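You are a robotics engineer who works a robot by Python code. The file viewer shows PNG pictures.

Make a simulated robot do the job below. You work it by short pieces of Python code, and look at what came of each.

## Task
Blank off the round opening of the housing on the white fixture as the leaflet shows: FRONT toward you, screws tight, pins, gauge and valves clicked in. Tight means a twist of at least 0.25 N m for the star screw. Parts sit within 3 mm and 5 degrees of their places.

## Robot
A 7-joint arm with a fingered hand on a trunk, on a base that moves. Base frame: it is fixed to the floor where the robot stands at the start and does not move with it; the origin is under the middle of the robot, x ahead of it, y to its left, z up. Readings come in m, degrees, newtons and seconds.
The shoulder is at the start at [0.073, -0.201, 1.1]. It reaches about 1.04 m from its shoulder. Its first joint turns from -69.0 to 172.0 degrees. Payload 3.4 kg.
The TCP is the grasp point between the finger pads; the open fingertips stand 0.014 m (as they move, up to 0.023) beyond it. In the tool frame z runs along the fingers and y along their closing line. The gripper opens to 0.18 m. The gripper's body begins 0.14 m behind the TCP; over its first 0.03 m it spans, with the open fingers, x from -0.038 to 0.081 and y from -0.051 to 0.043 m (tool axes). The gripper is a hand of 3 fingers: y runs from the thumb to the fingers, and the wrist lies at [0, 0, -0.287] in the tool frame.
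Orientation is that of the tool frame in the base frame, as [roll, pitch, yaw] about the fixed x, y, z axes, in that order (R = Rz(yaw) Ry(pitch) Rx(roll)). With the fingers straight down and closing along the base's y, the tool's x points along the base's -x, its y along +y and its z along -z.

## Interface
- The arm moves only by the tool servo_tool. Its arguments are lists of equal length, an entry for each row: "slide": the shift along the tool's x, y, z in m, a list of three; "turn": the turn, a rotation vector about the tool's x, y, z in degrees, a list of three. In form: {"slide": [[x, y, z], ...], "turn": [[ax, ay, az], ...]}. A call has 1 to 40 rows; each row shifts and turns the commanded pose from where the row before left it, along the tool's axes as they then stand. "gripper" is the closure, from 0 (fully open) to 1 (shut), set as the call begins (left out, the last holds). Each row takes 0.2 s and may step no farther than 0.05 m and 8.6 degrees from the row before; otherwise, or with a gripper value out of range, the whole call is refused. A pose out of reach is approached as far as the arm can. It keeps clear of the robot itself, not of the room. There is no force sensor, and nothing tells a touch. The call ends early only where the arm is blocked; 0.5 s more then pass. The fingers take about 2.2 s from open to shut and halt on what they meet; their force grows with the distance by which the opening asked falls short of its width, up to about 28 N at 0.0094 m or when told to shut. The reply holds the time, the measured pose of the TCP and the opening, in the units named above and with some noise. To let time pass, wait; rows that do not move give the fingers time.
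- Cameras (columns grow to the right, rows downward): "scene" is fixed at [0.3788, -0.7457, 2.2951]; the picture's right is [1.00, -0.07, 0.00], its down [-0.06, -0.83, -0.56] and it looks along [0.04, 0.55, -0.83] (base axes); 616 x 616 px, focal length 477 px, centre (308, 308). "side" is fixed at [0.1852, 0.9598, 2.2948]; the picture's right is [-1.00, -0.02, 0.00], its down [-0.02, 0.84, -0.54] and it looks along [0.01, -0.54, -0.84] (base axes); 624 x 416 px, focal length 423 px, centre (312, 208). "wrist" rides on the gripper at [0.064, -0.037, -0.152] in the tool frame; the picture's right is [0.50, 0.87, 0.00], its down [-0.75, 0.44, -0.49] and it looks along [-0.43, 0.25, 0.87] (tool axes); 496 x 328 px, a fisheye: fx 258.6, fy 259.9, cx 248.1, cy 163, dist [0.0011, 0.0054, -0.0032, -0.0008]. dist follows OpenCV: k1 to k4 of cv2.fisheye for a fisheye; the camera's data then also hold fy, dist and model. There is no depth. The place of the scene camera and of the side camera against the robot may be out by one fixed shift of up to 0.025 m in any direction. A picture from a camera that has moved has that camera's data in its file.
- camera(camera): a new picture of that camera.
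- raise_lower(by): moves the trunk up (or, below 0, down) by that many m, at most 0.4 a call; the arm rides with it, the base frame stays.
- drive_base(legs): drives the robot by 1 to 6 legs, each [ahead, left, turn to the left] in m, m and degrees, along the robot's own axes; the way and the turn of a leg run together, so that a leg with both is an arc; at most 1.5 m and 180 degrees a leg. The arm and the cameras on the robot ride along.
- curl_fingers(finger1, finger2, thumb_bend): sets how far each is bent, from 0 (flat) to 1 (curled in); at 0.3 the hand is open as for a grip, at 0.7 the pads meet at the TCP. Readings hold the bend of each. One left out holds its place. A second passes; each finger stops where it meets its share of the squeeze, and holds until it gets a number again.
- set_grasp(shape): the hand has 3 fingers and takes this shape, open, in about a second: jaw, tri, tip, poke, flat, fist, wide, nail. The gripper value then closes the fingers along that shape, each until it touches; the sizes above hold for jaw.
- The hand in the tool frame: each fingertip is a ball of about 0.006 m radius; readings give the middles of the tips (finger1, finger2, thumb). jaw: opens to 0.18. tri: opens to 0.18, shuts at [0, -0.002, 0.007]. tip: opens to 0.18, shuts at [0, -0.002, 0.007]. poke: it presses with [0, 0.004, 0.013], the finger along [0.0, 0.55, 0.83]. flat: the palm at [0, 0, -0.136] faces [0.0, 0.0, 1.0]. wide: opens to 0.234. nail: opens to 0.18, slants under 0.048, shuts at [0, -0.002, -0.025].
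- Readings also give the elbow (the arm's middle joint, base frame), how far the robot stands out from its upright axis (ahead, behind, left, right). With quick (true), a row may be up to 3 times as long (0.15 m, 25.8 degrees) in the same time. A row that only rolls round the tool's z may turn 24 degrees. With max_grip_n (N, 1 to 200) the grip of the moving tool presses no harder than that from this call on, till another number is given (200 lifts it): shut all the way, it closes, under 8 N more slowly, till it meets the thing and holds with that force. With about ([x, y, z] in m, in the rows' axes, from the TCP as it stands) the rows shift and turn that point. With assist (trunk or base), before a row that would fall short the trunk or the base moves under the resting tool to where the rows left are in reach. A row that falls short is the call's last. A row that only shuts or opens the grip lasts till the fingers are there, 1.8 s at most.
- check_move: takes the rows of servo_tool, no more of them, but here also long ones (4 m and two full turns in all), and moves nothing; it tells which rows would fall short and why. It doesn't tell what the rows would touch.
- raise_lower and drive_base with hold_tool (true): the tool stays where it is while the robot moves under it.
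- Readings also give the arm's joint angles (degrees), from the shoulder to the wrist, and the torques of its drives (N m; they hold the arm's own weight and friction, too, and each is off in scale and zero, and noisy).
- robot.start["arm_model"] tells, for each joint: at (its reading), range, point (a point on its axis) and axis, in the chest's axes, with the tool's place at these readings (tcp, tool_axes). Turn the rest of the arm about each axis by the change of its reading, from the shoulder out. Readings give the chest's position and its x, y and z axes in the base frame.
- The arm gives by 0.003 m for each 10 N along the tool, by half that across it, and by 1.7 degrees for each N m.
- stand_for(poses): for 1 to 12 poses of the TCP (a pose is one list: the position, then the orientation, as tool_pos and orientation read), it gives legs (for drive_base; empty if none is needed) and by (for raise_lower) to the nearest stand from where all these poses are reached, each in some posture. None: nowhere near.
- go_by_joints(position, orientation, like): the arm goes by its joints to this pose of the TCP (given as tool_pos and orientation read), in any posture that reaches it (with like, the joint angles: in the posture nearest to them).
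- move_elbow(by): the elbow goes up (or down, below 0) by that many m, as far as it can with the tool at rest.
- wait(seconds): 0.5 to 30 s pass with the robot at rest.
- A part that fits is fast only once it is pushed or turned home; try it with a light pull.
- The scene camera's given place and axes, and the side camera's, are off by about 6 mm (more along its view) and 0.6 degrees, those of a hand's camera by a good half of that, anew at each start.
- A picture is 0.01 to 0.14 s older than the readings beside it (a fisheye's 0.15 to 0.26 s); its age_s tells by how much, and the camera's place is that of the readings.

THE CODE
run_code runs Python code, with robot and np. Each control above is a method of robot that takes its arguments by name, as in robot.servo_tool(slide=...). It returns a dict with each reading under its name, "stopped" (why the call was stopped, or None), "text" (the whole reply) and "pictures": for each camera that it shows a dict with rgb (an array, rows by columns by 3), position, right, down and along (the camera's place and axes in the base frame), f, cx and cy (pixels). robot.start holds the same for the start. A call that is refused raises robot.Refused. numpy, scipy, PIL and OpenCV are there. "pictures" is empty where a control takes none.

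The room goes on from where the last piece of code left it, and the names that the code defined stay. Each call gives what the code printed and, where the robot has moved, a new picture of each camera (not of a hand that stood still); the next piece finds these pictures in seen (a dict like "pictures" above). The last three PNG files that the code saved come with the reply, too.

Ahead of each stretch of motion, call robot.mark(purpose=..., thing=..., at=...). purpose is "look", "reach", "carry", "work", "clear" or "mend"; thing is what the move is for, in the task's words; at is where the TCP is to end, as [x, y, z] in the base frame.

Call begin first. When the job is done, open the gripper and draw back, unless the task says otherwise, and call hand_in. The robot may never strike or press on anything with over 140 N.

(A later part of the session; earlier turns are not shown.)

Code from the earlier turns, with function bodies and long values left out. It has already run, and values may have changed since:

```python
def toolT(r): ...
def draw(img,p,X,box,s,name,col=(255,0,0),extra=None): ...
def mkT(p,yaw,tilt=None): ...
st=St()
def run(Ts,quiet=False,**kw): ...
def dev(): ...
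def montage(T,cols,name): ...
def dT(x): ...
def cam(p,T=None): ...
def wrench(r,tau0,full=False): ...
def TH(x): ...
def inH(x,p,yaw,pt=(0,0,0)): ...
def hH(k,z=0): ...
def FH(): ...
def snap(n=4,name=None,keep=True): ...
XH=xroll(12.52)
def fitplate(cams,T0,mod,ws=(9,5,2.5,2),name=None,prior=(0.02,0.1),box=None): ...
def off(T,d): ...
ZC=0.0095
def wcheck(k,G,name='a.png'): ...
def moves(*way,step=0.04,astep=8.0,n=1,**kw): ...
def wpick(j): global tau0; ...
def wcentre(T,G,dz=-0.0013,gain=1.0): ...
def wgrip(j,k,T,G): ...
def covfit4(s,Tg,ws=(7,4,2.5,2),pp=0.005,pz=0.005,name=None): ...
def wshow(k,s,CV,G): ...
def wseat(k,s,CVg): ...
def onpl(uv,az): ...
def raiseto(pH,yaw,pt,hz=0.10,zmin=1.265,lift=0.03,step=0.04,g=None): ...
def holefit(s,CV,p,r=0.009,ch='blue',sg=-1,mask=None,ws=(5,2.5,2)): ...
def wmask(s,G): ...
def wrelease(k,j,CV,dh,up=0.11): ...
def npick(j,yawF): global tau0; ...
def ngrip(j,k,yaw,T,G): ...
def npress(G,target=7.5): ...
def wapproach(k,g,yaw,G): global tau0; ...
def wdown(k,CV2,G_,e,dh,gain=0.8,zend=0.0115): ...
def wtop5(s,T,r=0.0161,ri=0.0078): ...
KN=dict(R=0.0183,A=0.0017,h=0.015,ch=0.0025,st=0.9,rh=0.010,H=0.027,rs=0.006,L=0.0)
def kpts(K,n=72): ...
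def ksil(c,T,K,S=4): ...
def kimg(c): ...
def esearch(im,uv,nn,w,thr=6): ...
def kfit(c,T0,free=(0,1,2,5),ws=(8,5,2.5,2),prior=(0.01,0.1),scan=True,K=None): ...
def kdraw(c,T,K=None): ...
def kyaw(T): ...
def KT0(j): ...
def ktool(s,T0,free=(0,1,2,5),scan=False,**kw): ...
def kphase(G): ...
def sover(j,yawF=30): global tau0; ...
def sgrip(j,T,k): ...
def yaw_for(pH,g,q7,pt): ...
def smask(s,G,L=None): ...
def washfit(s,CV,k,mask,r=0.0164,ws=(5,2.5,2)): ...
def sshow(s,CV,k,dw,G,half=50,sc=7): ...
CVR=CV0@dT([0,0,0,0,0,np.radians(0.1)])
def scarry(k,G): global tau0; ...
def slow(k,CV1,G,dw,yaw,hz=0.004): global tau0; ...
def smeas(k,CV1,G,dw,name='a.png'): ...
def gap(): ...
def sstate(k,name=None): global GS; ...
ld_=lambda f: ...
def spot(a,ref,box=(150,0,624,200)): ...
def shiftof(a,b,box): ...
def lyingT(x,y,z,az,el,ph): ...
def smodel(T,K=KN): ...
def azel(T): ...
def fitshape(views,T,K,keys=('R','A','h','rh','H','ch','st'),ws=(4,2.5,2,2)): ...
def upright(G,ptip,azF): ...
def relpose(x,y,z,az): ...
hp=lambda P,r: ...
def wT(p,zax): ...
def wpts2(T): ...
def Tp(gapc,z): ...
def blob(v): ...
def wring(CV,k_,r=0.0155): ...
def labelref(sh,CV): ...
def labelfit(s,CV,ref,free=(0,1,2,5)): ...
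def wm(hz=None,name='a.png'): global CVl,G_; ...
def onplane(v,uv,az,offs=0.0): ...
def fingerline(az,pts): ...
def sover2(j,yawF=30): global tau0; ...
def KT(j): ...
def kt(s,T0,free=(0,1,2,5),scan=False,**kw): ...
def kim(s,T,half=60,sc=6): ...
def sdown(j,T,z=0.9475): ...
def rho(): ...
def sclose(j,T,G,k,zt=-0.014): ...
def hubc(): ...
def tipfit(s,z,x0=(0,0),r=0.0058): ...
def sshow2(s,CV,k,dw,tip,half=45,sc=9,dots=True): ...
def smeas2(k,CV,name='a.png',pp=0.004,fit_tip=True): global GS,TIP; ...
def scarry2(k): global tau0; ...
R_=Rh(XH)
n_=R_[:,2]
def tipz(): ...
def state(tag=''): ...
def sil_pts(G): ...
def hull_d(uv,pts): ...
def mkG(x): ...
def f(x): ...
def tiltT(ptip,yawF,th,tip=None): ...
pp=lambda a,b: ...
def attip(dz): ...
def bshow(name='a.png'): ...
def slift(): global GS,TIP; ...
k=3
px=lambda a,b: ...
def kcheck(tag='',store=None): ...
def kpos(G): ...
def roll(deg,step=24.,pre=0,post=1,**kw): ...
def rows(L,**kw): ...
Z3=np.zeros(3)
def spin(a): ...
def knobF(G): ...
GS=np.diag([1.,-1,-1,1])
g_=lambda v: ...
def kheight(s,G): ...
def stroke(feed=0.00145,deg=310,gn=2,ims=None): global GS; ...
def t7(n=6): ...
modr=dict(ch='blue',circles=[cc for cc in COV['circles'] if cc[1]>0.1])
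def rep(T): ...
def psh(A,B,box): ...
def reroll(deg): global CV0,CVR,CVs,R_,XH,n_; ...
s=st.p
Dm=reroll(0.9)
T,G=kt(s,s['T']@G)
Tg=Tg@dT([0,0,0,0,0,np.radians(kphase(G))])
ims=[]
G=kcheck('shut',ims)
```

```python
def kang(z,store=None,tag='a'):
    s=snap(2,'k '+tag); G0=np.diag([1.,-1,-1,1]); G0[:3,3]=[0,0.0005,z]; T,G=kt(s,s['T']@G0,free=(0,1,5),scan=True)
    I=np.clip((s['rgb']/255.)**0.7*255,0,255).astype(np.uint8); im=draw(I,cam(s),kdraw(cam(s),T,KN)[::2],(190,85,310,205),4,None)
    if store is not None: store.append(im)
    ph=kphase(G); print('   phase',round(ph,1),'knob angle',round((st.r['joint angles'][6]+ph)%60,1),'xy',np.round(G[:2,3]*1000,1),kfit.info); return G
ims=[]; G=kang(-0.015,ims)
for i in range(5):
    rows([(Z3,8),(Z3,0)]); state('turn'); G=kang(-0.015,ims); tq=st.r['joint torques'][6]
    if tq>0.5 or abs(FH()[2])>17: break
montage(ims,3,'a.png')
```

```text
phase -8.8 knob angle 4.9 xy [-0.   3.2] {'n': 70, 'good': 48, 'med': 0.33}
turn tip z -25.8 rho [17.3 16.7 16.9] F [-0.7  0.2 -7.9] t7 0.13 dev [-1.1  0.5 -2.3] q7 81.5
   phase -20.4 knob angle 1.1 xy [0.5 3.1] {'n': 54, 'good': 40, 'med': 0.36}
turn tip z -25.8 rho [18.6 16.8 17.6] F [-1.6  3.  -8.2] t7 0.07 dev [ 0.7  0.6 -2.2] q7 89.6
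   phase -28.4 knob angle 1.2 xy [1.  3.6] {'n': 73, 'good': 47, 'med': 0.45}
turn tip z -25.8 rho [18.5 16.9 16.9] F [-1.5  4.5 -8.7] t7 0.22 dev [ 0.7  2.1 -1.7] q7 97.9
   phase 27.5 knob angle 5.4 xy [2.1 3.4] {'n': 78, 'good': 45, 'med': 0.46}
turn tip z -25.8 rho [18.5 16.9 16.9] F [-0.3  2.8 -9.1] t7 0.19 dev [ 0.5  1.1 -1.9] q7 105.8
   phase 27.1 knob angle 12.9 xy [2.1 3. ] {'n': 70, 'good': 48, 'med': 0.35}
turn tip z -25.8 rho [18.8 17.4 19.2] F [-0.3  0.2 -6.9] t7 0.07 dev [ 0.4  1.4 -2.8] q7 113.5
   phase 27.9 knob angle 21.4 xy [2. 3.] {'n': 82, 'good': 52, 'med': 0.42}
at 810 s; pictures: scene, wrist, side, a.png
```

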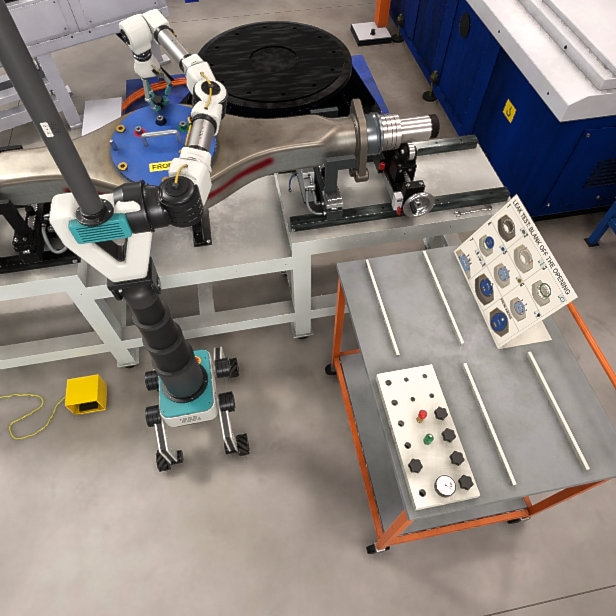

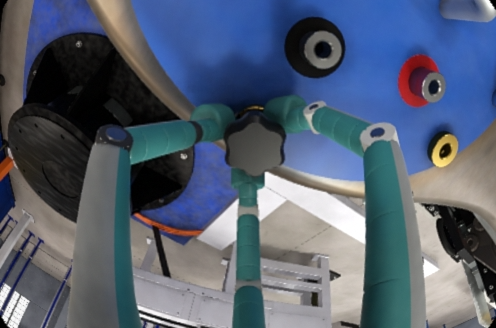

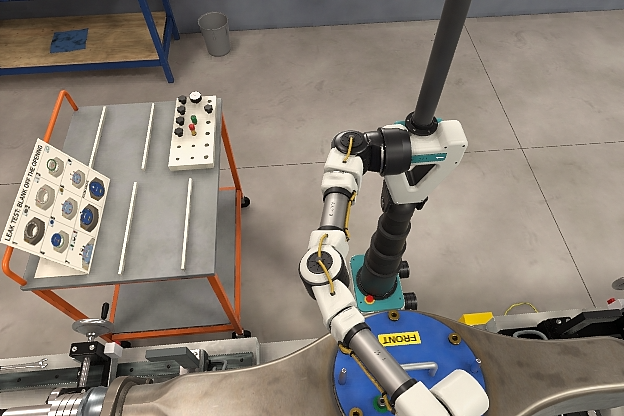

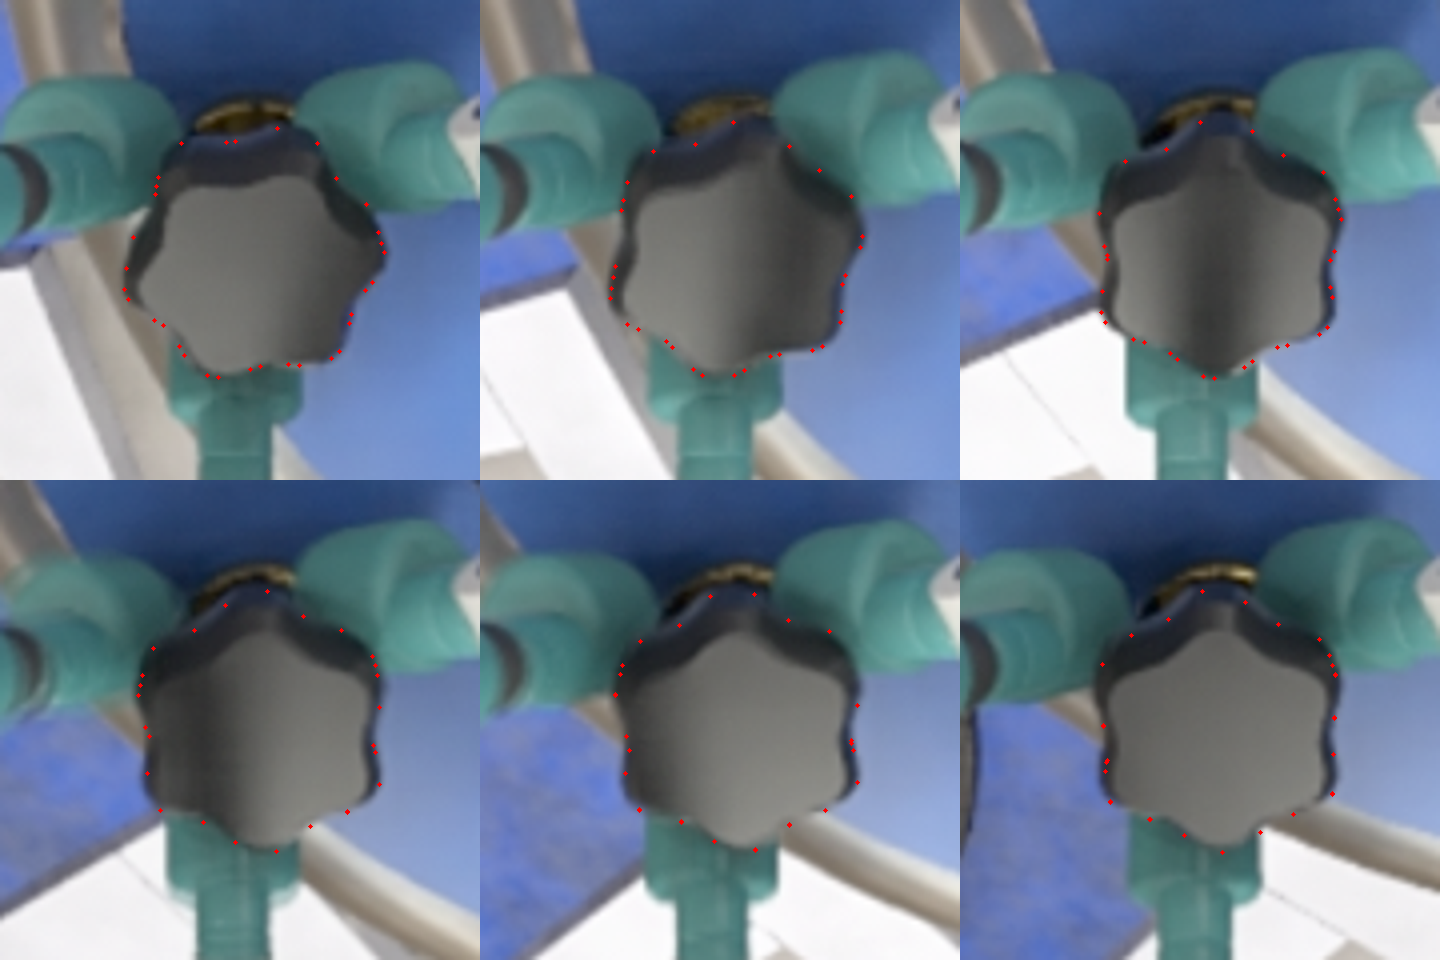

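```python
import inspect
from PIL import Image
ims=[]
for c in ['wrist','scene','side']:
    p=robot.camera(camera=c)['pictures'][c]
    Image.fromarray(p['rgb']).resize((p['rgb'].shape[1]*2,p['rgb'].shape[0]*2),Image.LANCZOS).save(c+'.png')
```

```text
at 815 s; pictures: wrist.png, scene.png, side.png
```

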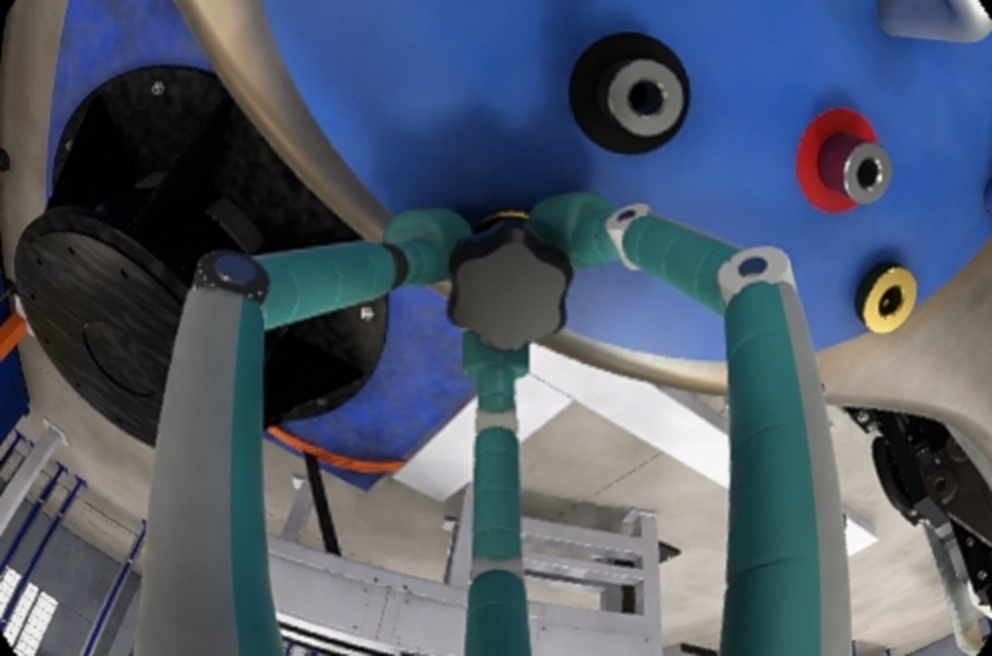

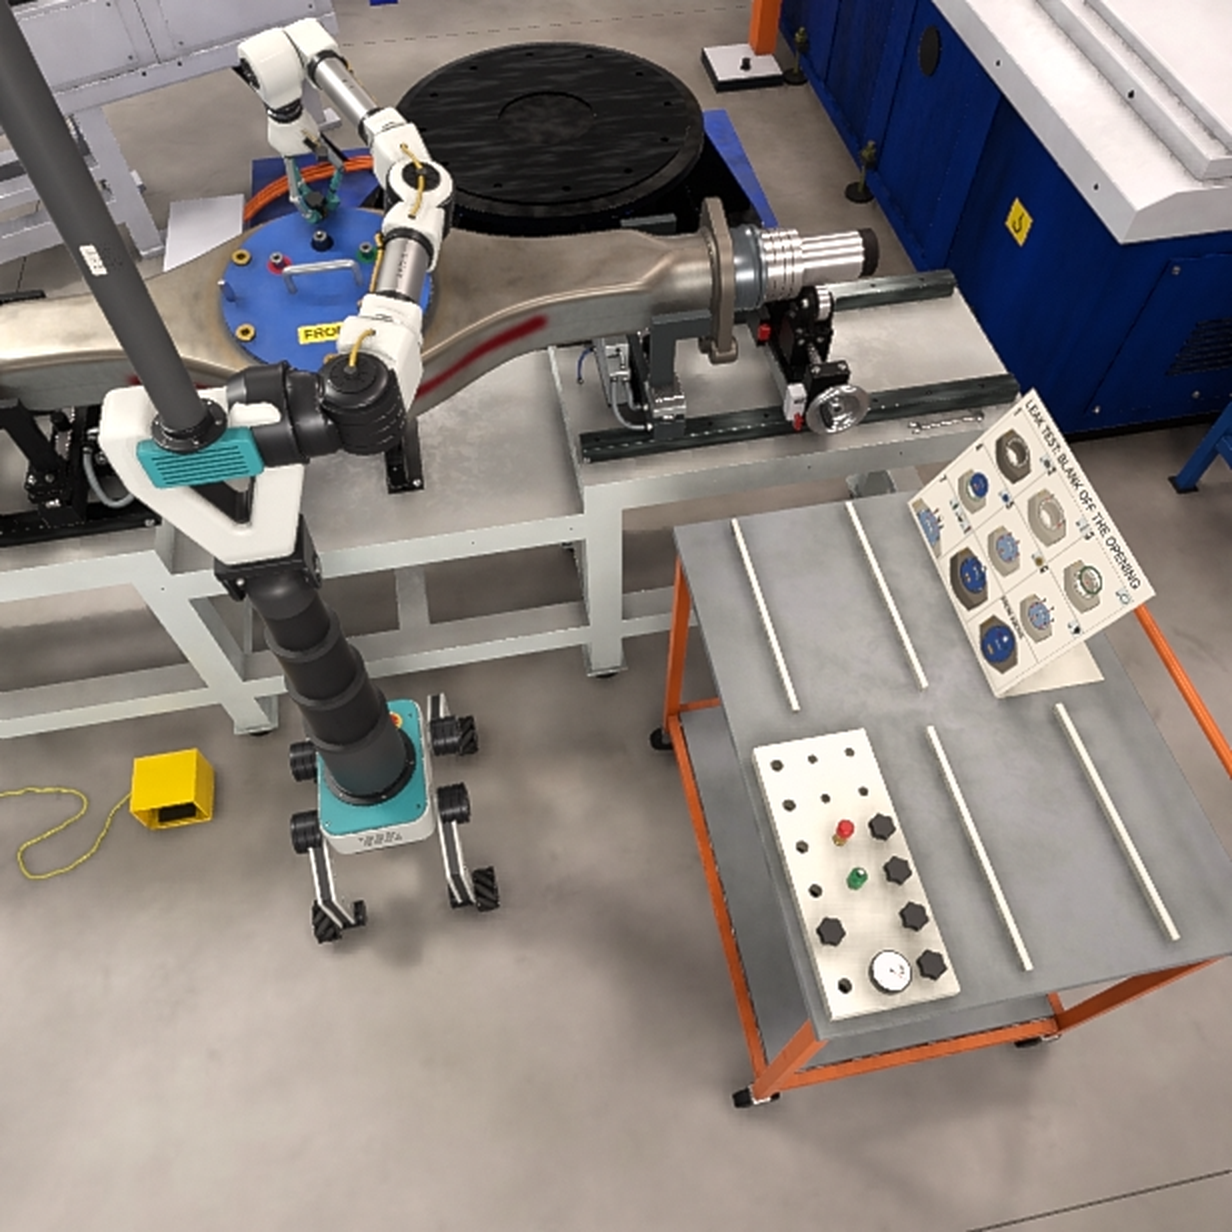

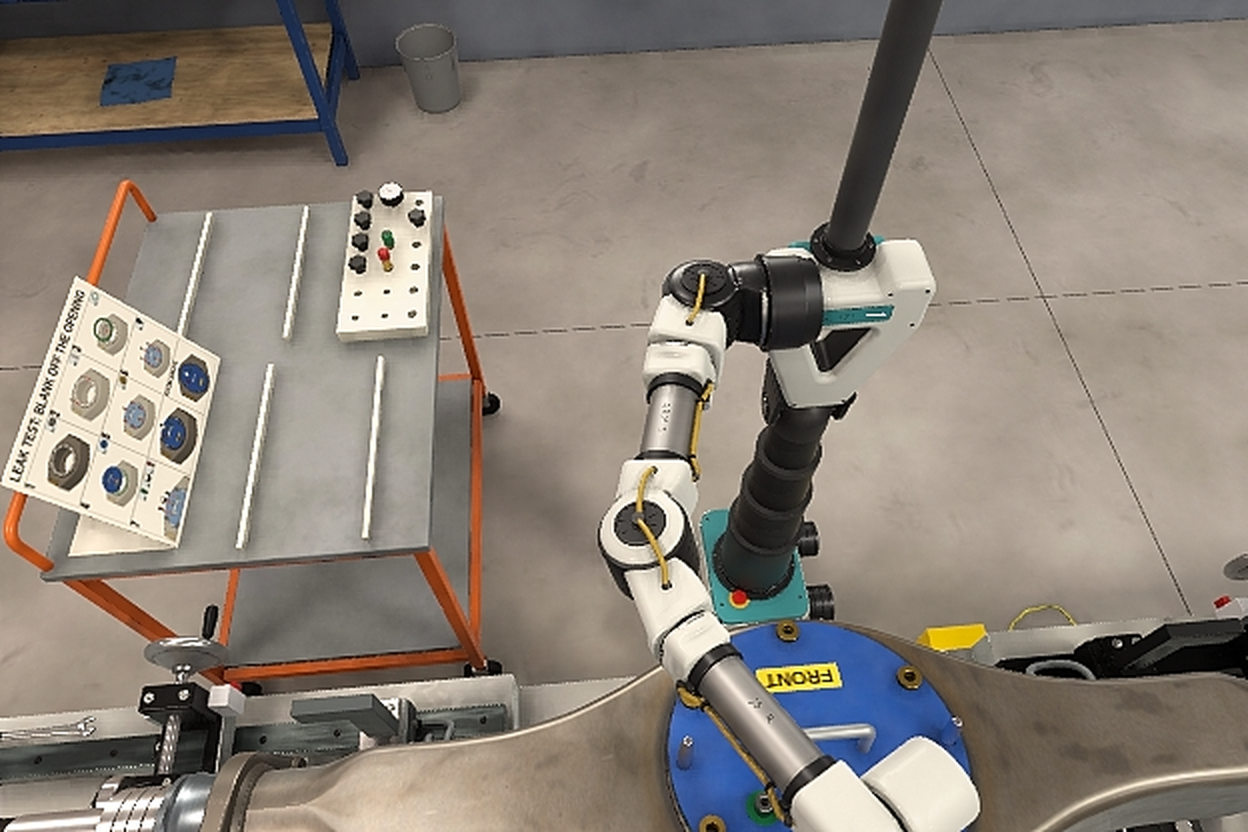

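```python
robot.mark(purpose='work',thing='star screw (back)',at=[round(float(x),3) for x in st.T[:3,3]])
ims=[]
for i in range(3):
    rows([(Z3,8)]+[(Z3,0)]*2); state('turn'); G=kang(-0.015,ims)
    if st.r['joint torques'][6]>0.45 or rho().min()<15: break
montage(ims,3,'a.png')
```

```text
turn tip z -25.8 rho [19.1 13.6 15.3] F [-0.7  5.3 -9. ] t7 0.29 dev [ 0.3  2.6 -3.6] q7 121.6
   phase -27.3 knob angle 34.3 xy [2.4 2.2] {'n': 62, 'good': 38, 'med': 0.41}
at 817 s; pictures: scene, wrist, side, a.png
```

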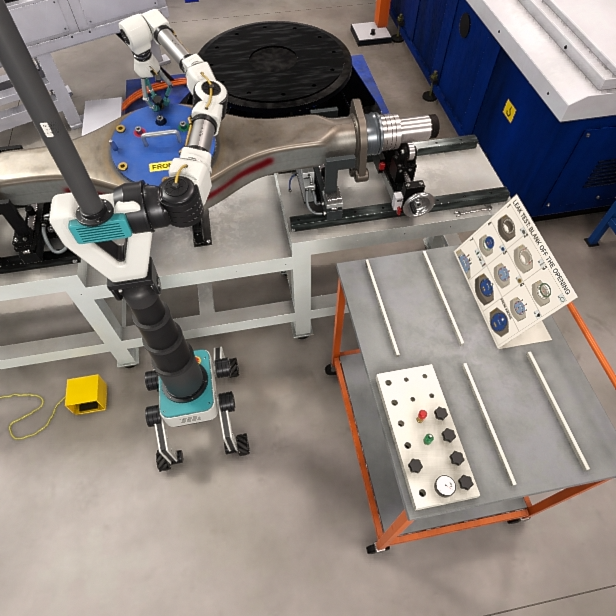

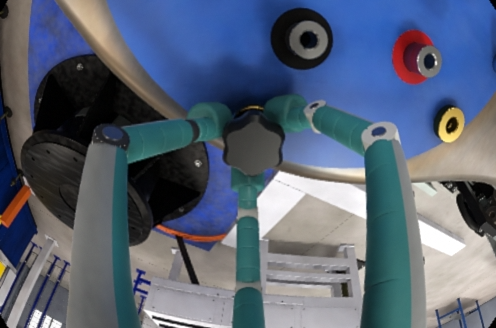

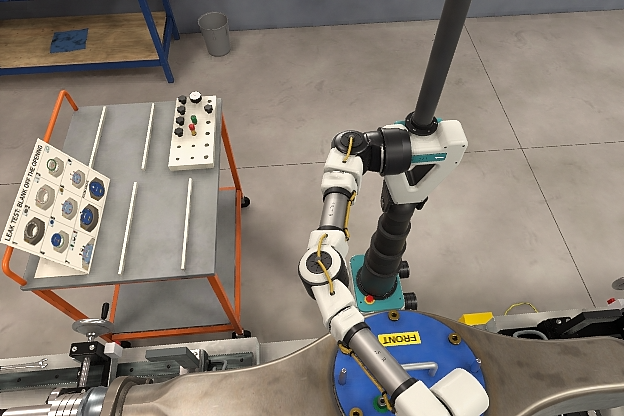

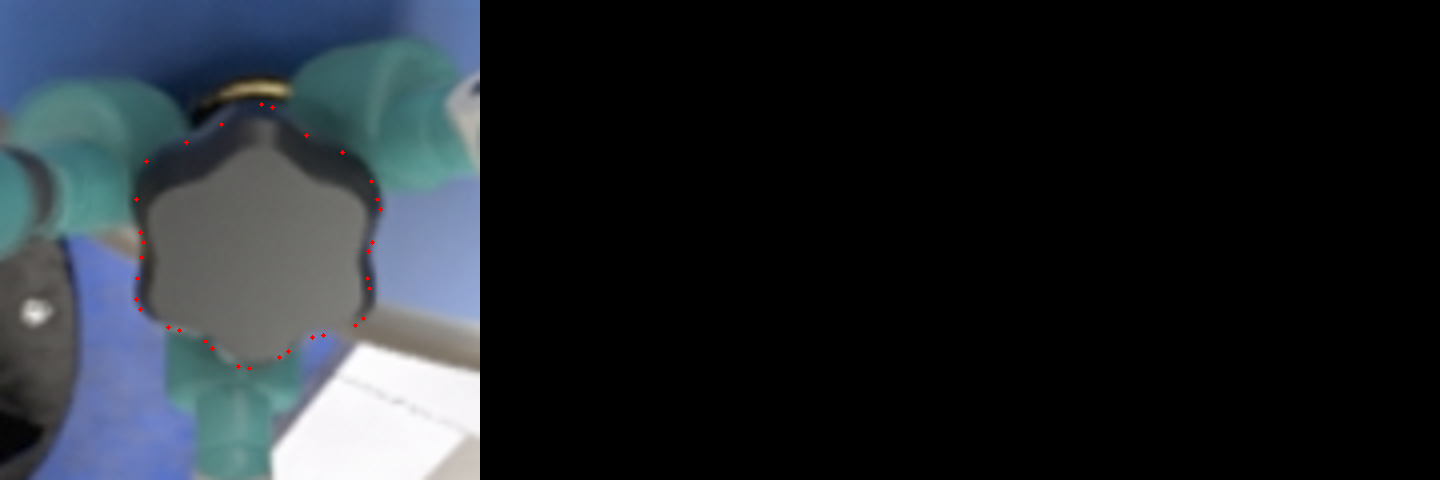

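```python
ims=[]
for i in range(3):
    rows([(Z3,8)]+[(Z3,0)]*2); state('turn'); G=kang(-0.015,ims)
    if st.r['joint torques'][6]>0.5 or rho().mean()<14: break
montage(ims,3,'a.png')
```

```text
turn tip z -25.8 rho [16.6 16.  17. ] F [ -1.4   2.4 -12.6] t7 0.12 dev [ 1.3 -0.6 -1.8] q7 129.9
   phase -8.9 knob angle 1.0 xy [2.4 0.8] {'n': 54, 'good': 44, 'med': 0.26}
turn tip z -25.8 rho [19.  18.4 18.7] F [ 0.3  0.9 -8.7] t7 -0.01 dev [-0.1  0.1 -0. ] q7 137.5
   phase -17.6 knob angle 59.9 xy [2.  0.4] {'n': 52, 'good': 39, 'med': 0.22}
turn tip z -25.8 rho [19.9 16.7 18.1] F [  0.2   5.2 -10.9] t7 0.16 dev [0.6 2.9 0.2] q7 145.8
   phase -23.0 knob angle 2.8 xy [ 4.8 -0.7] {'n': 49, 'good': 40, 'med': 0.18}
at 828 s; pictures: scene, wrist, side, a.png
```

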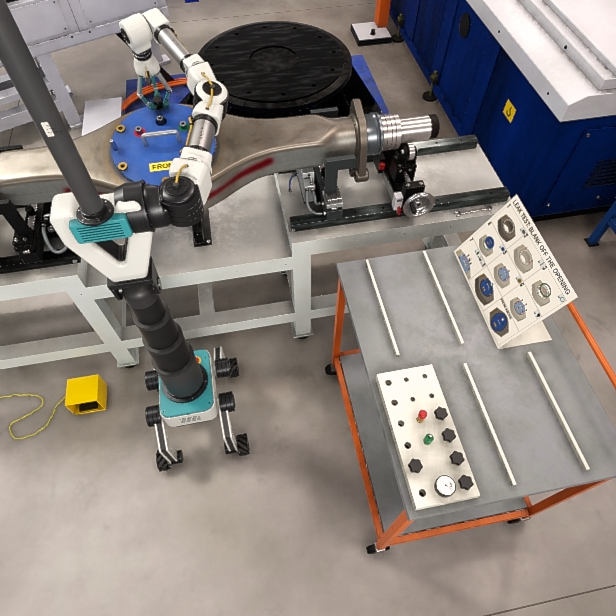

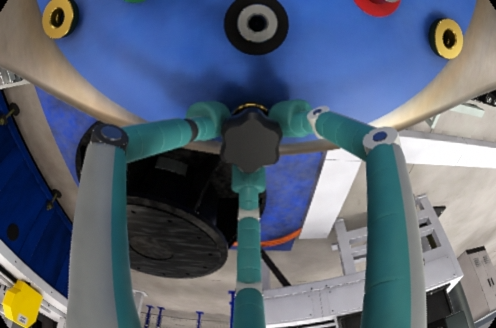

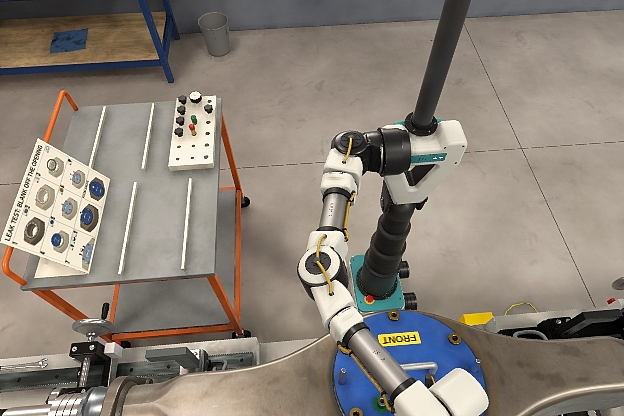

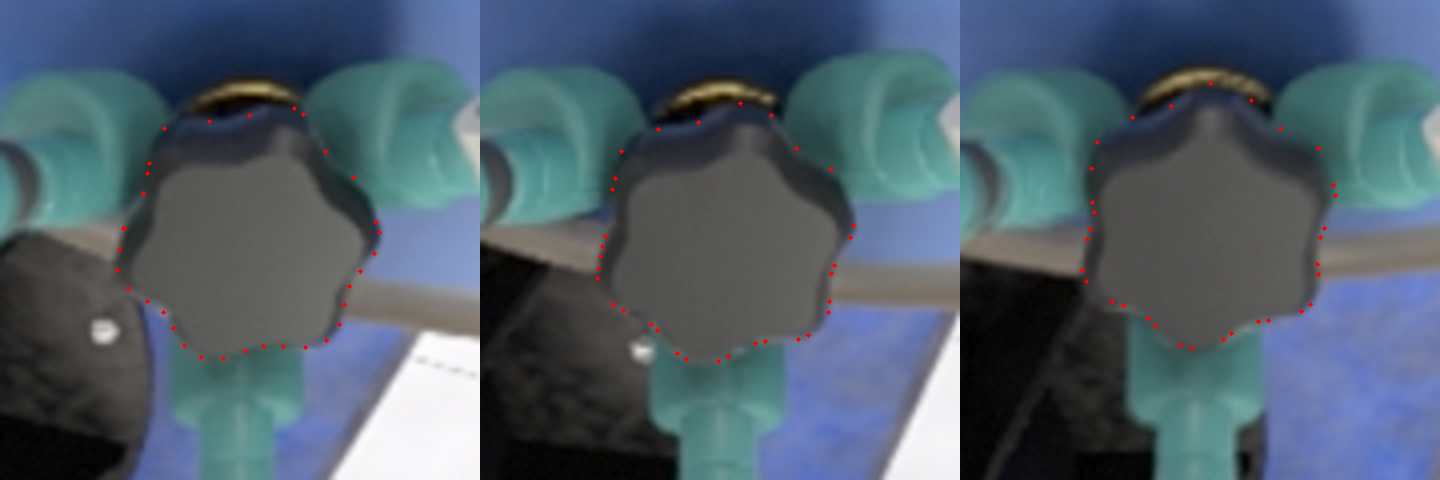

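```python
def t7avg(n=4):
    v=[];F=[]
    for i in range(n): rows([(Z3,0)]); v.append(st.r['joint torques'][6]); F.append(FH())
    return np.round(np.mean(v),3),np.round(np.std(v),3),np.mean(F,0).round(1)
ims=[]
rows([(Z3,0)]*2+spin(61-145.8)+[(Z3,0)]*2,gripper=0.76); state('open'); G=kang(-0.015,ims); print(t7avg(3))
tau0=np.array(st.r['joint torques'])
rows([(Z3,0)]*5,gripper=1.0,max_grip_n=18); state('shut'); G=kang(-0.015,ims); print(t7avg(3),st.r['fingertips'])
montage(ims,2,'a.png')
```

```text
open tip z -25.8 rho [28.4 27.6 27.5] F [-0.2 -0.1  0.3] t7 0.06 dev [-0.5  1.4  0.4] q7 60.4
   phase -1.9 knob angle 58.5 xy [1.3 2.6] {'n': 88, 'good': 68, 'med': 0.25}
(np.float64(0.073), np.float64(0.029), array([-0.6,  0.2, -0.5]))
shut tip z -25.8 rho [ 9.3 16.6  0.6] F [ -1.6  21.2 -14.4] t7 -0.15 dev [ 6.  10.1 -9. ] q7 60.4
kfit failed
Traceback (most recent call last):
  File "code341", line 9, in <module>
    rows([(Z3,0)]*5,gripper=1.0,max_grip_n=18); state('shut'); G=kang(-0.015,ims); print(t7avg(3),st.r['fingertips'])
                                                                 ~~~~^^^^^^^^^^^^
  File "code335", line 4, in kang
    I=np.clip((s['rgb']/255.)**0.7*255,0,255).astype(np.uint8); im=draw(I,cam(s),kdraw(cam(s),T,KN)[::2],(190,85,310,205),4,None)
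                                                                                 ~~~~~^^^^^^^^^^^^^
  File "code211", line 44, in kdraw
    def kdraw(c,T,K=None): K=K or KN; return kpts(K).reshape(-1,3)[ksil(c,T,K)[0]][::2]@T[:3,:3].T+T[:3,3]
                                                                   ~~~~^^^^^^^
  File "code211", line 9, in ksil
    P=kpts(K); uv=proj(c,P.reshape(-1,3)@T[:3,:3].T+T[:3,3]).reshape(P.shape[:2]+(2,)); o_=np.floor(uv.reshape(-1,2).min(0))-4; sz=((uv.reshape(-1,2).max(0)-o_+5)*S).astype(int)
                                         ~^^^^^^^
TypeError: 'NoneType' object is not subscriptable
at 838 s; pictures: scene, wrist, side
```

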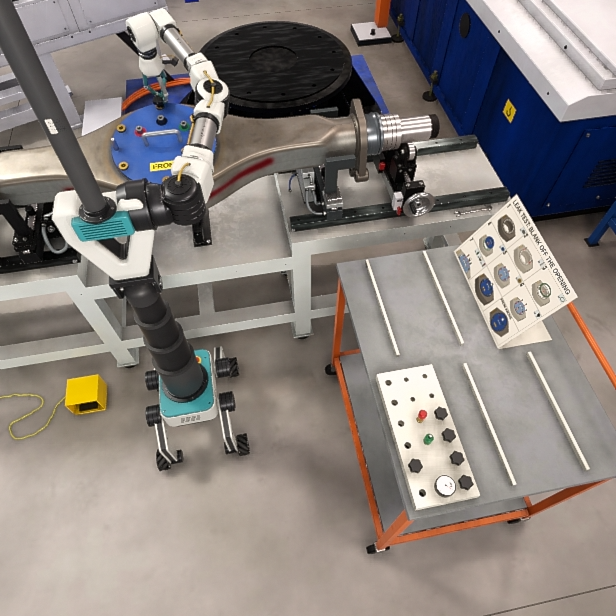

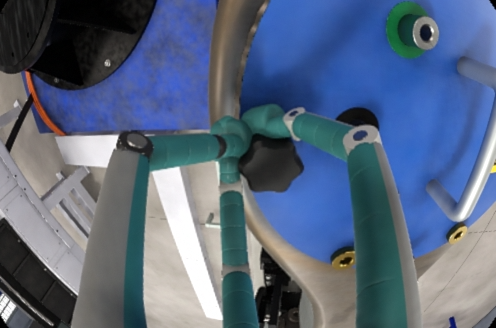

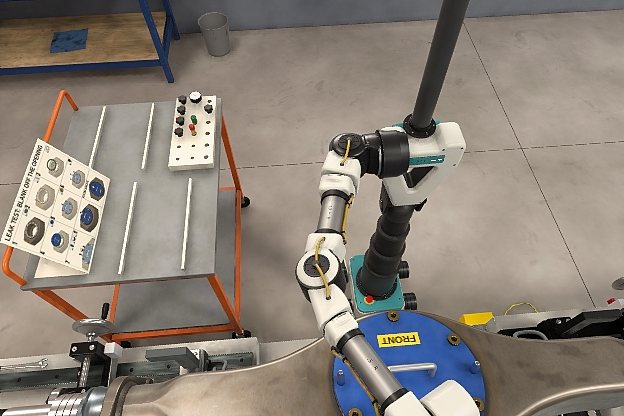

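```python
robot.mark(purpose='mend',thing='star screw (back)',at=[round(float(x),3) for x in st.T[:3,3]])
rows([(Z3,0)]*5,gripper=0.74,max_grip_n=200); state('open')
ims=[]; G=kang(-0.015,ims)
s=snap(3,'tilt'); T=fitplate([cam(s)],CVR,modr); rep(T)
montage(ims,1,'a.png')
```

```text
open tip z -25.8 rho [29.9 30.  29.4] F [ 0.1  0.1 -0.1] t7 -0.01 dev [0.3 0.4 0.2] q7 60.4
   phase 13.6 knob angle 14.0 xy [0.6 3.2] {'n': 96, 'good': 88, 'med': 0.14}
  plate: n [71] med px 0.04
   vs CVR [-0.6  1.5  0.8] [ 0.05 -0.88  0.  ] tilt 12.6
at 840 s; pictures: scene, wrist, side, a.png
```

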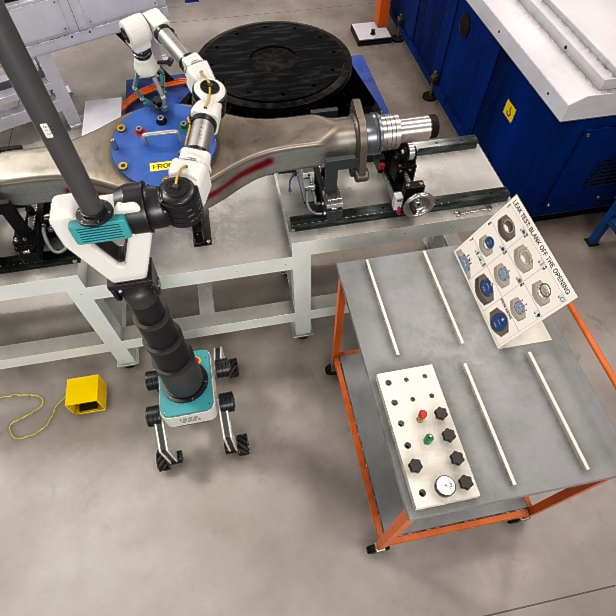

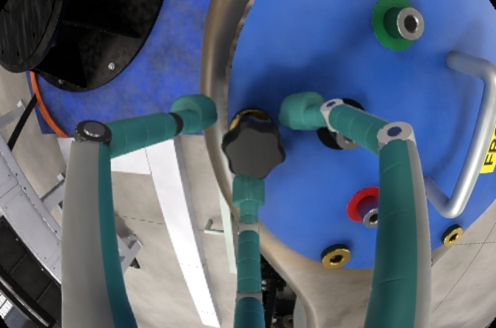

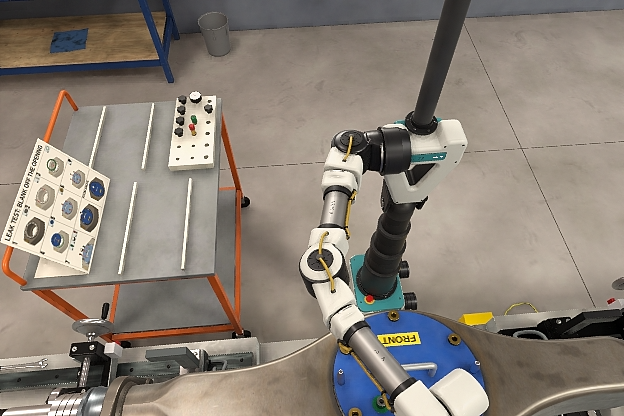

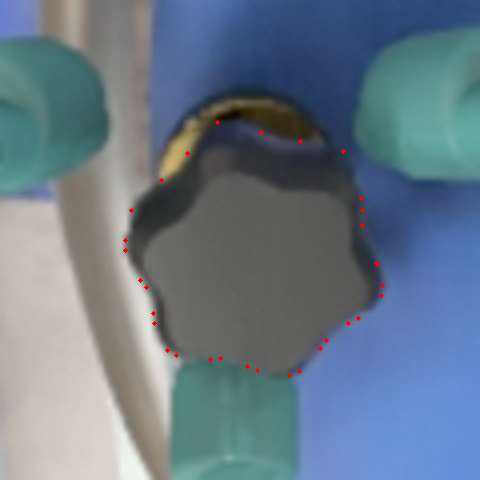

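```python
reroll(0.85)
P0=(TH(XH)@np.r_[hH(3,ZC+0.008),1])[:3]
for r in st.log[-62:]:
    tp=np.array(r['fingertips']); d=R_.T@(np.array(r['tool_pos'])-P0)*1000
    F=R_.T@wrench(r,tau0)[0]
    print(r['time_s'],'q7',r['joint angles'][6],'t7',r['joint torques'][6],'pos',d.round(1),'rho',np.round(np.hypot(tp[:,0],tp[:,1])*1000,1),'az',np.round((np.degrees(np.arctan2(tp[:,1],tp[:,0]))-[30,150,-90]),0),'z',np.round(tp[:,2]*1000,1),'F',F.round(0))
print(KN)
```

```text
685.5 q7 -156.7 t7 0.04 pos [-3.6 -1.7 28.5] rho [16.6 16.4 17. ] az [-2.  2. -2.] z [7.5 6.9 7. ] F [ 1. -0. -1.]
687.6 q7 -156.5 t7 0.09 pos [-2.  -4.  26.4] rho [17.4 16.4 15.9] az [-2.  2.  1.] z [7.9 6.9 7.4] F [ 1.  0. -1.]
688.9 q7 -156.5 t7 0.07 pos [-2.4 -3.5 20.2] rho [16.1 16.1 15.5] az [ 2. -3.  2.] z [7.4 7.6 6.7] F [ 1.  0. -1.]
690.1 q7 -156.6 t7 0.03 pos [-3.  -3.7 19.2] rho [16.1 16.8 16.4] az [2. 2. 3.] z [7.4 6.6 7.1] F [ 1.  0. -0.]
690.9 q7 -156.7 t7 0.05 pos [-2.4 -2.6 19.3] rho [16.1 18.1 15.8] az [ 2. -2.  1.] z [7.4 6.8 6.6] F [1. 0. 2.]
691.9 q7 -126.8 t7 0.1 pos [-4.4 -2.5 15.7] rho [16.9 18.4 16.7] az [-3.  1.  0.] z [6.8 7.9 8.2] F [1. 1. 0.]
693.6 q7 -37.3 t7 0.04 pos [-2.7 -2.5 16.5] rho [18.6 18.3 16.9] az [-3.  0. -2.] z [7.3 7.6 8.5] F [1. 1. 1.]
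696.7 q7 -144.5 t7 0.0 pos [-1.5 -0.9 38.4] rho [30.4 31.8 31.4] az [-1.  2. -1.] z [7.7 8.2 7.2] F [ 0.  0. -0.]
698.1 q7 -144.7 t7 0.0 pos [-1.4 -0.7 48.7] rho [17.7 18.  14.7] az [-1. -0.  2.] z [4.8 5.9 4.6] F [ 3.  2. 18.]
700.2 q7 -144.5 t7 0.08 pos [-1.1 -0.1 37.3] rho [30.2 30.1 30. ] az [ 1. -1.  1.] z [7.4 7.2 6. ] F [1. 0. 1.]
702.0 q7 -144.6 t7 0.01 pos [-1.9 -1.3 38.9] rho [21.8 22.1 19.5] az [1. 2. 0.] z [7.2 7.5 7.1] F [1. 1. 8.]
703.1 q7 -114.6 t7 0.15 pos [-1.5  0.3 37. ] rho [21.  21.6 19.5] az [0. 1. 0.] z [6.8 6.8 7.1] F [1. 1. 4.]
704.6 q7 -24.3 t7 0.08 pos [-1.6  0.8 36.8] rho [21.  20.3 19.5] az [0. 1. 0.] z [6.8 6.7 7.1] F [0. 1. 5.]
707.1 q7 155.1 t7 0.07 pos [-1.7 -1.6 37.4] rho [19.4 21.  19.5] az [-3. -2.  0.] z [6.8 6.7 7.1] F [1. 1. 4.]
711.5 q7 -155.0 t7 -0.01 pos [-1.3  0.3 34.9] rho [31.5 32.  32.2] az [-1. -1. -1.] z [7.4 6.9 6.8] F [ 0.  0. -1.]
712.3 q7 -155.0 t7 0.0 pos [-0.2  0.3 32.5] rho [30.  29.  29.6] az [ 1.  1. -0.] z [7.2 6.7 6.9] F [ 1. -0.  1.]
713.8 q7 -155.0 t7 0.03 pos [-0.1  0.4 32.5] rho [23.2 23.2 22.1] az [-3.  2. -1.] z [6.7 6.3 7. ] F [1. 1. 1.]
717.2 q7 154.7 t7 0.04 pos [-1.2 -0.1 34. ] rho [20.3 21.1 21. ] az [-1. -1.  0.] z [7.3 6.9 6. ] F [0. 1. 4.]
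721.8 q7 -155.6 t7 0.0 pos [-1.9 -0.3 32.6] rho [29.4 29.5 30.5] az [ 1.  1. -2.] z [7.6 7.3 8.3] F [ 0.  0. -0.]
723.0 q7 -155.6 t7 0.02 pos [-1.7 -0.4 32.5] rho [22.1 23.1 21.4] az [-2.  0.  0.] z [6.9 7.1 6.9] F [ 1. -0.  0.]
726.5 q7 153.6 t7 0.04 pos [-1.6  0.1 34.5] rho [21.7 22.7 21.4] az [ 1. -2.  0.] z [7.6 6.8 6.9] F [2. 1. 7.]
730.7 q7 -150.2 t7 0.0 pos [-1.1 -1.9 29.8] rho [31.2 28.8 29.2] az [-1. -1.  2.] z [7.5 7.3 7.6] F [ 0.  0. -0.]
732.4 q7 -150.2 t7 -0.05 pos [-0.9 -0.6 33.5] rho [21.9 21.6 19.6] az [0. 2. 0.] z [6.8 7.2 7.5] F [1. 1. 7.]
735.7 q7 159.3 t7 0.11 pos [-1.  -0.9 30.9] rho [20.6 21.6 19.6] az [1. 2. 0.] z [6.9 7.2 7.5] F [1. 1. 4.]
740.3 q7 -142.8 t7 -0.01 pos [-1.1  0.4 29.6] rho [29.3 30.  29.9] az [2. 1. 1.] z [6.5 7.3 6.7] F [0. 0. 0.]
741.0 q7 -145.4 t7 -0.03 pos [-1.7 -0.6 26.9] rho [29.3 30.  29.9] az [2. 1. 1.] z [6.5 7.3 6.7] F [ 0. -0.  1.]
742.2 q7 -145.5 t7 0.0 pos [-1.4 -0.6 27.1] rho [22.  22.5 21.9] az [2. 0. 0.] z [6.5 6.7 6.5] F [1. 0. 0.]
744.0 q7 -43.4 t7 -0.03 pos [-2.2 -0.8 29.2] rho [20.4 19.2 19.4] az [-3. -0.  0.] z [7.9 5.3 6.4] F [1. 0. 5.]
745.7 q7 58.3 t7 0.05 pos [-2.7  0.5 31.4] rho [20.6 19.2 21.7] az [-1. -0.  0.] z [7.5 5.3 6.9] F [ 1.  1. 10.]
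747.4 q7 160.0 t7 -0.04 pos [-5.6 -1.8 30.3] rho [18.1 24.2 21.7] az [  3. -11.   0.] z [5.6 7.1 6.9] F [-3. -0.  7.]
753.9 q7 51.5 t7 0.05 pos [-2.3 -0.2 29.2] rho [28.8 29.  29.6] az [ 1. -1.  0.] z [6.8 6.9 8.5] F [ 0. -0.  1.]
754.9 q7 55.0 t7 0.02 pos [-1.4 -0.4 24.5] rho [28.8 29.  29.6] az [ 1. -1.  0.] z [6.8 6.9 8.5] F [ 0. -0.  1.]
756.3 q7 54.9 t7 0.02 pos [-1.2 -0.2 34.1] rho [18.8 19.5 19. ] az [-1.  2.  1.] z [6.6 6.9 6.6] F [ 4.  1. 21.]
763.7 q7 59.3 t7 0.13 pos [-3.1 -1.  37.3] rho [15.3 15.3 16.9] az [-3. -3. -2.] z [4.  5.9 6.3] F [ 2.  3. 25.]
765.4 q7 64.4 t7 0.11 pos [-2.9 -1.3 36.9] rho [15.3 15.3 17.8] az [-3. -3. -1.] z [4.  5.9 5.8] F [ 2.  3. 25.]
767.3 q7 69.2 t7 0.09 pos [-0.3 -0.9 37.3] rho [ 9.7 10.6 13.1] az [ 4.  1. -1.] z [4.3 4.1 5.6] F [ 4.  1. 25.]
773.0 q7 60.0 t7 0.0 pos [-1.8 -0.4 26. ] rho [30.4 29.7 30.1] az [-1.  1.  0.] z [7.6 7.1 7.9] F [0. 0. 0.]
773.8 q7 61.2 t7 0.06 pos [-0.7  2.1 20.4] rho [30.4 29.7 30.1] az [-1.  1.  0.] z [7.6 7.1 7.9] F [ 0. -0. -0.]
775.7 q7 61.0 t7 0.03 pos [-1.4  3.6 25.8] rho [19.6 20.2 19.2] az [ 1.  1. -1.] z [6.  6.5 6. ] F [ 2.  2. 13.]
780.5 q7 67.0 t7 0.05 pos [-1.8  3.9 25.3] rho [21.4 20.2 19.9] az [-4.  1.  2.] z [7.4 6.5 6.4] F [ 1.  3. 11.]
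782.5 q7 72.9 t7 0.13 pos [-1.5  3.2 23.7] rho [21.4 20.2 21.4] az [-4.  1. -1.] z [7.4 6.5 7.5] F [-1.  5.  9.]
784.3 q7 78.9 t7 0.15 pos [-1.6  4.6 24.8] rho [22.9 21.1 21.4] az [-4. -1. -1.] z [6.9 7.  7.5] F [-2.  7.  9.]
786.3 q7 84.5 t7 0.22 pos [-2.4  4.2 25.8] rho [20.9 19.  20. ] az [-4. -5.  1.] z [7.2 5.9 6.7] F [-2.  9. 11.]
788.2 q7 90.6 t7 0.23 pos [-2.   5.1 26.3] rho [23.2 18.1 20. ] az [-7. -7.  1.] z [6.8 5.5 6.7] F [-0.  6. 12.]
793.2 q7 67.8 t7 -0.01 pos [-2.5  5.7 22.1] rho [31.1 31.4 31. ] az [ 0. -2. -1.] z [7.9 6.9 7.5] F [ 0. -0. -0.]
794.1 q7 73.4 t7 0.07 pos [ 0.6  1.9 16.1] rho [31.1 31.4 32.5] az [ 0. -2. -0.] z [7.9 6.9 6.6] F [ 1. -0.  0.]
796.2 q7 73.7 t7 0.06 pos [ 0.5  2.7 12.1] rho [18.8 17.3 17. ] az [ 1. -0.  0.] z [7.2 7.7 8.5] F [-1. -0. -7.]
800.2 q7 81.5 t7 0.13 pos [-1.4  3.3 11.8] rho [17.3 16.7 16.9] az [-8.  2.  1.] z [7.3 7.3 7.3] F [ 0. -0. -7.]
802.5 q7 89.6 t7 0.07 pos [ 0.4  3.4 11.9] rho [18.6 16.8 17.6] az [-6.  3.  0.] z [8.5 7.1 8.1] F [-1.  3. -8.]
804.9 q7 97.9 t7 0.22 pos [ 0.4  4.8 12.4] rho [18.5 16.9 16.9] az [-8.  0.  2.] z [7.2 7.2 8.7] F [-1.  4. -8.]
807.0 q7 105.8 t7 0.19 pos [ 0.2  3.9 12.2] rho [18.5 16.9 16.9] az [-8.  0.  2.] z [7.2 7.2 8.7] F [ 0.  3. -9.]
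809.3 q7 113.5 t7 0.07 pos [ 0.1  4.1 11.3] rho [18.8 17.4 19.2] az [-9.  1.  0.] z [6.9 6.4 7.1] F [ 0. -0. -6.]
816.7 q7 121.6 t7 0.29 pos [-0.   5.4 10.5] rho [19.1 13.6 15.3] az [-13.  -1.   0.] z [7.1 6.3 7.2] F [-0.  5. -9.]
822.5 q7 129.9 t7 0.12 pos [ 1.   2.1 12.3] rho [16.6 16.  17. ] az [-2.  2. -2.] z [7.1 7.7 7.8] F [ -1.   2. -12.]
825.2 q7 137.5 t7 -0.01 pos [-0.4  2.9 14.1] rho [19.  18.4 18.7] az [-3. -2. -1.] z [8.  7.3 7.7] F [ 1.  1. -8.]
827.1 q7 145.8 t7 0.16 pos [ 0.3  5.7 14.3] rho [19.9 16.7 18.1] az [ 2. -1.  2.] z [8.7 8.5 8.4] F [  1.   5. -11.]
834.1 q7 60.4 t7 0.06 pos [-0.9  4.2 14.5] rho [28.4 27.6 27.5] az [0. 0. 0.] z [6.2 7.7 8.4] F [ 0. -0.  1.]
834.4 q7 60.4 t7 0.07 pos [-1.   4.2 14.4] rho [28.4 27.6 27.5] az [0. 0. 0.] z [6.2 7.7 8.4] F [0. 0. 0.]
834.7 q7 60.4 t7 0.11 pos [-1.   4.2 14.3] rho [28.4 27.6 27.5] az [0. 0. 0.] z [6.2 7.7 8.4] F [ 0.  0. -1.]
835.0 q7 60.4 t7 0.04 pos [-0.9  4.1 14.3] rho [28.4 27.6 27.5] az [0. 0. 0.] z [6.2 7.7 8.4] F [0. 0. 0.]
837.3 q7 60.4 t7 -0.15 pos [ 5.7 12.7  5. ] rho [ 9.3 16.6  0.6] az [ -32. -235.  189.] z [ 4.1 -1.6  1.8] F [ -2.  21. -15.]
839.9 q7 60.4 t7 -0.01 pos [-0.1  3.1 14.3] rho [29.9 30.  29.4] az [ 0.  0. -1.] z [7.8 7.1 7.3] F [ 0.  0. -0.]
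{'R': 0.0181, 'A': 0.0016, 'h': 0.011, 'ch': 0.0001, 'st': 0.999, 'rh': 0.011, 'H': 0.027, 'rs': 0.006, 'L': 0.0}
at 840 s; pictures: none, as the robot has not moved
```

```python
def yawF(T=None):
    T=st.T if T is None else T; M=R_.T@T[:3,:3]
    for y in np.arange(0,360,0.05):
        if np.abs(mkT([0,0,0],y)[:3,0]-M[:,0])[:2].max()<0.0009+ (1-np.hypot(*M[:2,0])): return y
def posF(T=None): T=st.T if T is None else T; return R_.T@(T[:3,3]-(TH(XH)@np.r_[hH(k,ZC+0.008),1])[:3])*1000
def poseF(p,yaw): return inH(XH,hH(k,ZC+0.008)+np.array(p)/1000,yaw)
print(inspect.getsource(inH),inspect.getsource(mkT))
y0=yawF(); print(y0,posF(),posF(toolT(st.r)))
s=st.views[-1]; G0=np.diag([1.,-1,-1,1]); G0[:3,3]=[0,0.003,-0.0127]; T,G=kt(s,s['T']@G0,free=(0,1,5),scan=True); print(G[:3,3]*1000,posF(T),kphase(G))
```

```text
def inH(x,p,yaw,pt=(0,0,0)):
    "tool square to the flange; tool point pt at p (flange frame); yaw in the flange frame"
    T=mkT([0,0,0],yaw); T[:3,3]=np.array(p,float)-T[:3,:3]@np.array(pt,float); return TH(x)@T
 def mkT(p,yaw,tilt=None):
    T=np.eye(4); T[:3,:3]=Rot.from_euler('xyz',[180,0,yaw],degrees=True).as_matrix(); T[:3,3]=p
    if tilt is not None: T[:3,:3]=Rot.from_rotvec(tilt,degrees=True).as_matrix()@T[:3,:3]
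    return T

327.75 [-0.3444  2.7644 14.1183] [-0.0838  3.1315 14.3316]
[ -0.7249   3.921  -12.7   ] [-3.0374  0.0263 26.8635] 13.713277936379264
at 840 s; pictures: none, as the robot has not moved
```

```python
robot.mark(purpose='work',thing='star screw (back)',at=[round(float(x),3) for x in poseF([-2,-0.3,14.5],314)[:3,3]])
def kang2(store=None,tag='a',H=27.0):
    s=snap(2,'k '+tag); z=(posF(s['Tm'])[2]-H)/1000; G0=np.diag([1.,-1,-1,1]); G0[:3,3]=[0,0.0005,z]; T,G=kt(s,s['T']@G0,free=(0,1,5),scan=True)
    if T is None: print('   no knob fit'); return None
    I=np.clip((s['rgb']/255.)**0.7*255,0,255).astype(np.uint8); im=draw(I,cam(s),kdraw(cam(s),T,KN)[::2],(190,85,310,205),4,None)
    if store is not None: store.append(im)
    ph=kphase(G); print('   phase',round(ph,1),'knob angle',round((st.r['joint angles'][6]+ph)%60,1),'xy',np.round(G[:2,3]*1000,1),kfit.info); return G
def stat2(tag='',n=3):
    a=t7avg(n); tp=np.array(st.r['fingertips']); print(tag,'q7',st.r['joint angles'][6],'t7',a[0],'+-',a[1],'F',a[2],'pos',posF(toolT(st.r)).round(1),'rho',rho(),'az',np.round((np.degrees(np.arctan2(tp[:,1],tp[:,0]))-[30,150,-90]),0)); return a[0]
ims=[]
moves(poseF([-2,-0.3,14.5],314),n=1,gripper=0.79); rows([(Z3,0)]*2,gripper=0.87); stat2('shut',2); G=kang2(ims)
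for i in range(2):
    rows([(Z3,15),(Z3,0)]); t=stat2('turn',2); G=kang2(ims)
    if t>0.4 or rho().mean()<14: break
montage(ims,3,'a.png')
```

```text
shut q7 76.1 t7 0.03 +- 0.02 F [ 0.   0.2 -5.7] pos [-1.8  1.2 12.8] rho [17.3 17.7 18.9] az [ 0. -1. -1.]
   phase -1.4 knob angle 14.7 xy [-1.1  1.1] {'n': 67, 'good': 47, 'med': 0.28}
turn q7 90.7 t7 0.1 +- 0.01 F [-0.5  1.4 -6.4] pos [-2.9  1.6 12.4] rho [17.3 17.7 19.7] az [ 0. -1. -3.]
   phase -8.7 knob angle 22.0 xy [-0.   0.4] {'n': 76, 'good': 55, 'med': 0.3}
turn q7 105.8 t7 0.08 +- 0.02 F [-0.4  2.4 -7.7] pos [-2.2  0.9 13.2] rho [17.3 17.7 19.7] az [ 0. -1. -3.]
   phase -13.2 knob angle 32.6 xy [-0.6  0.6] {'n': 75, 'good': 44, 'med': 0.45}
at 851 s; pictures: scene, wrist, side, a.png
```

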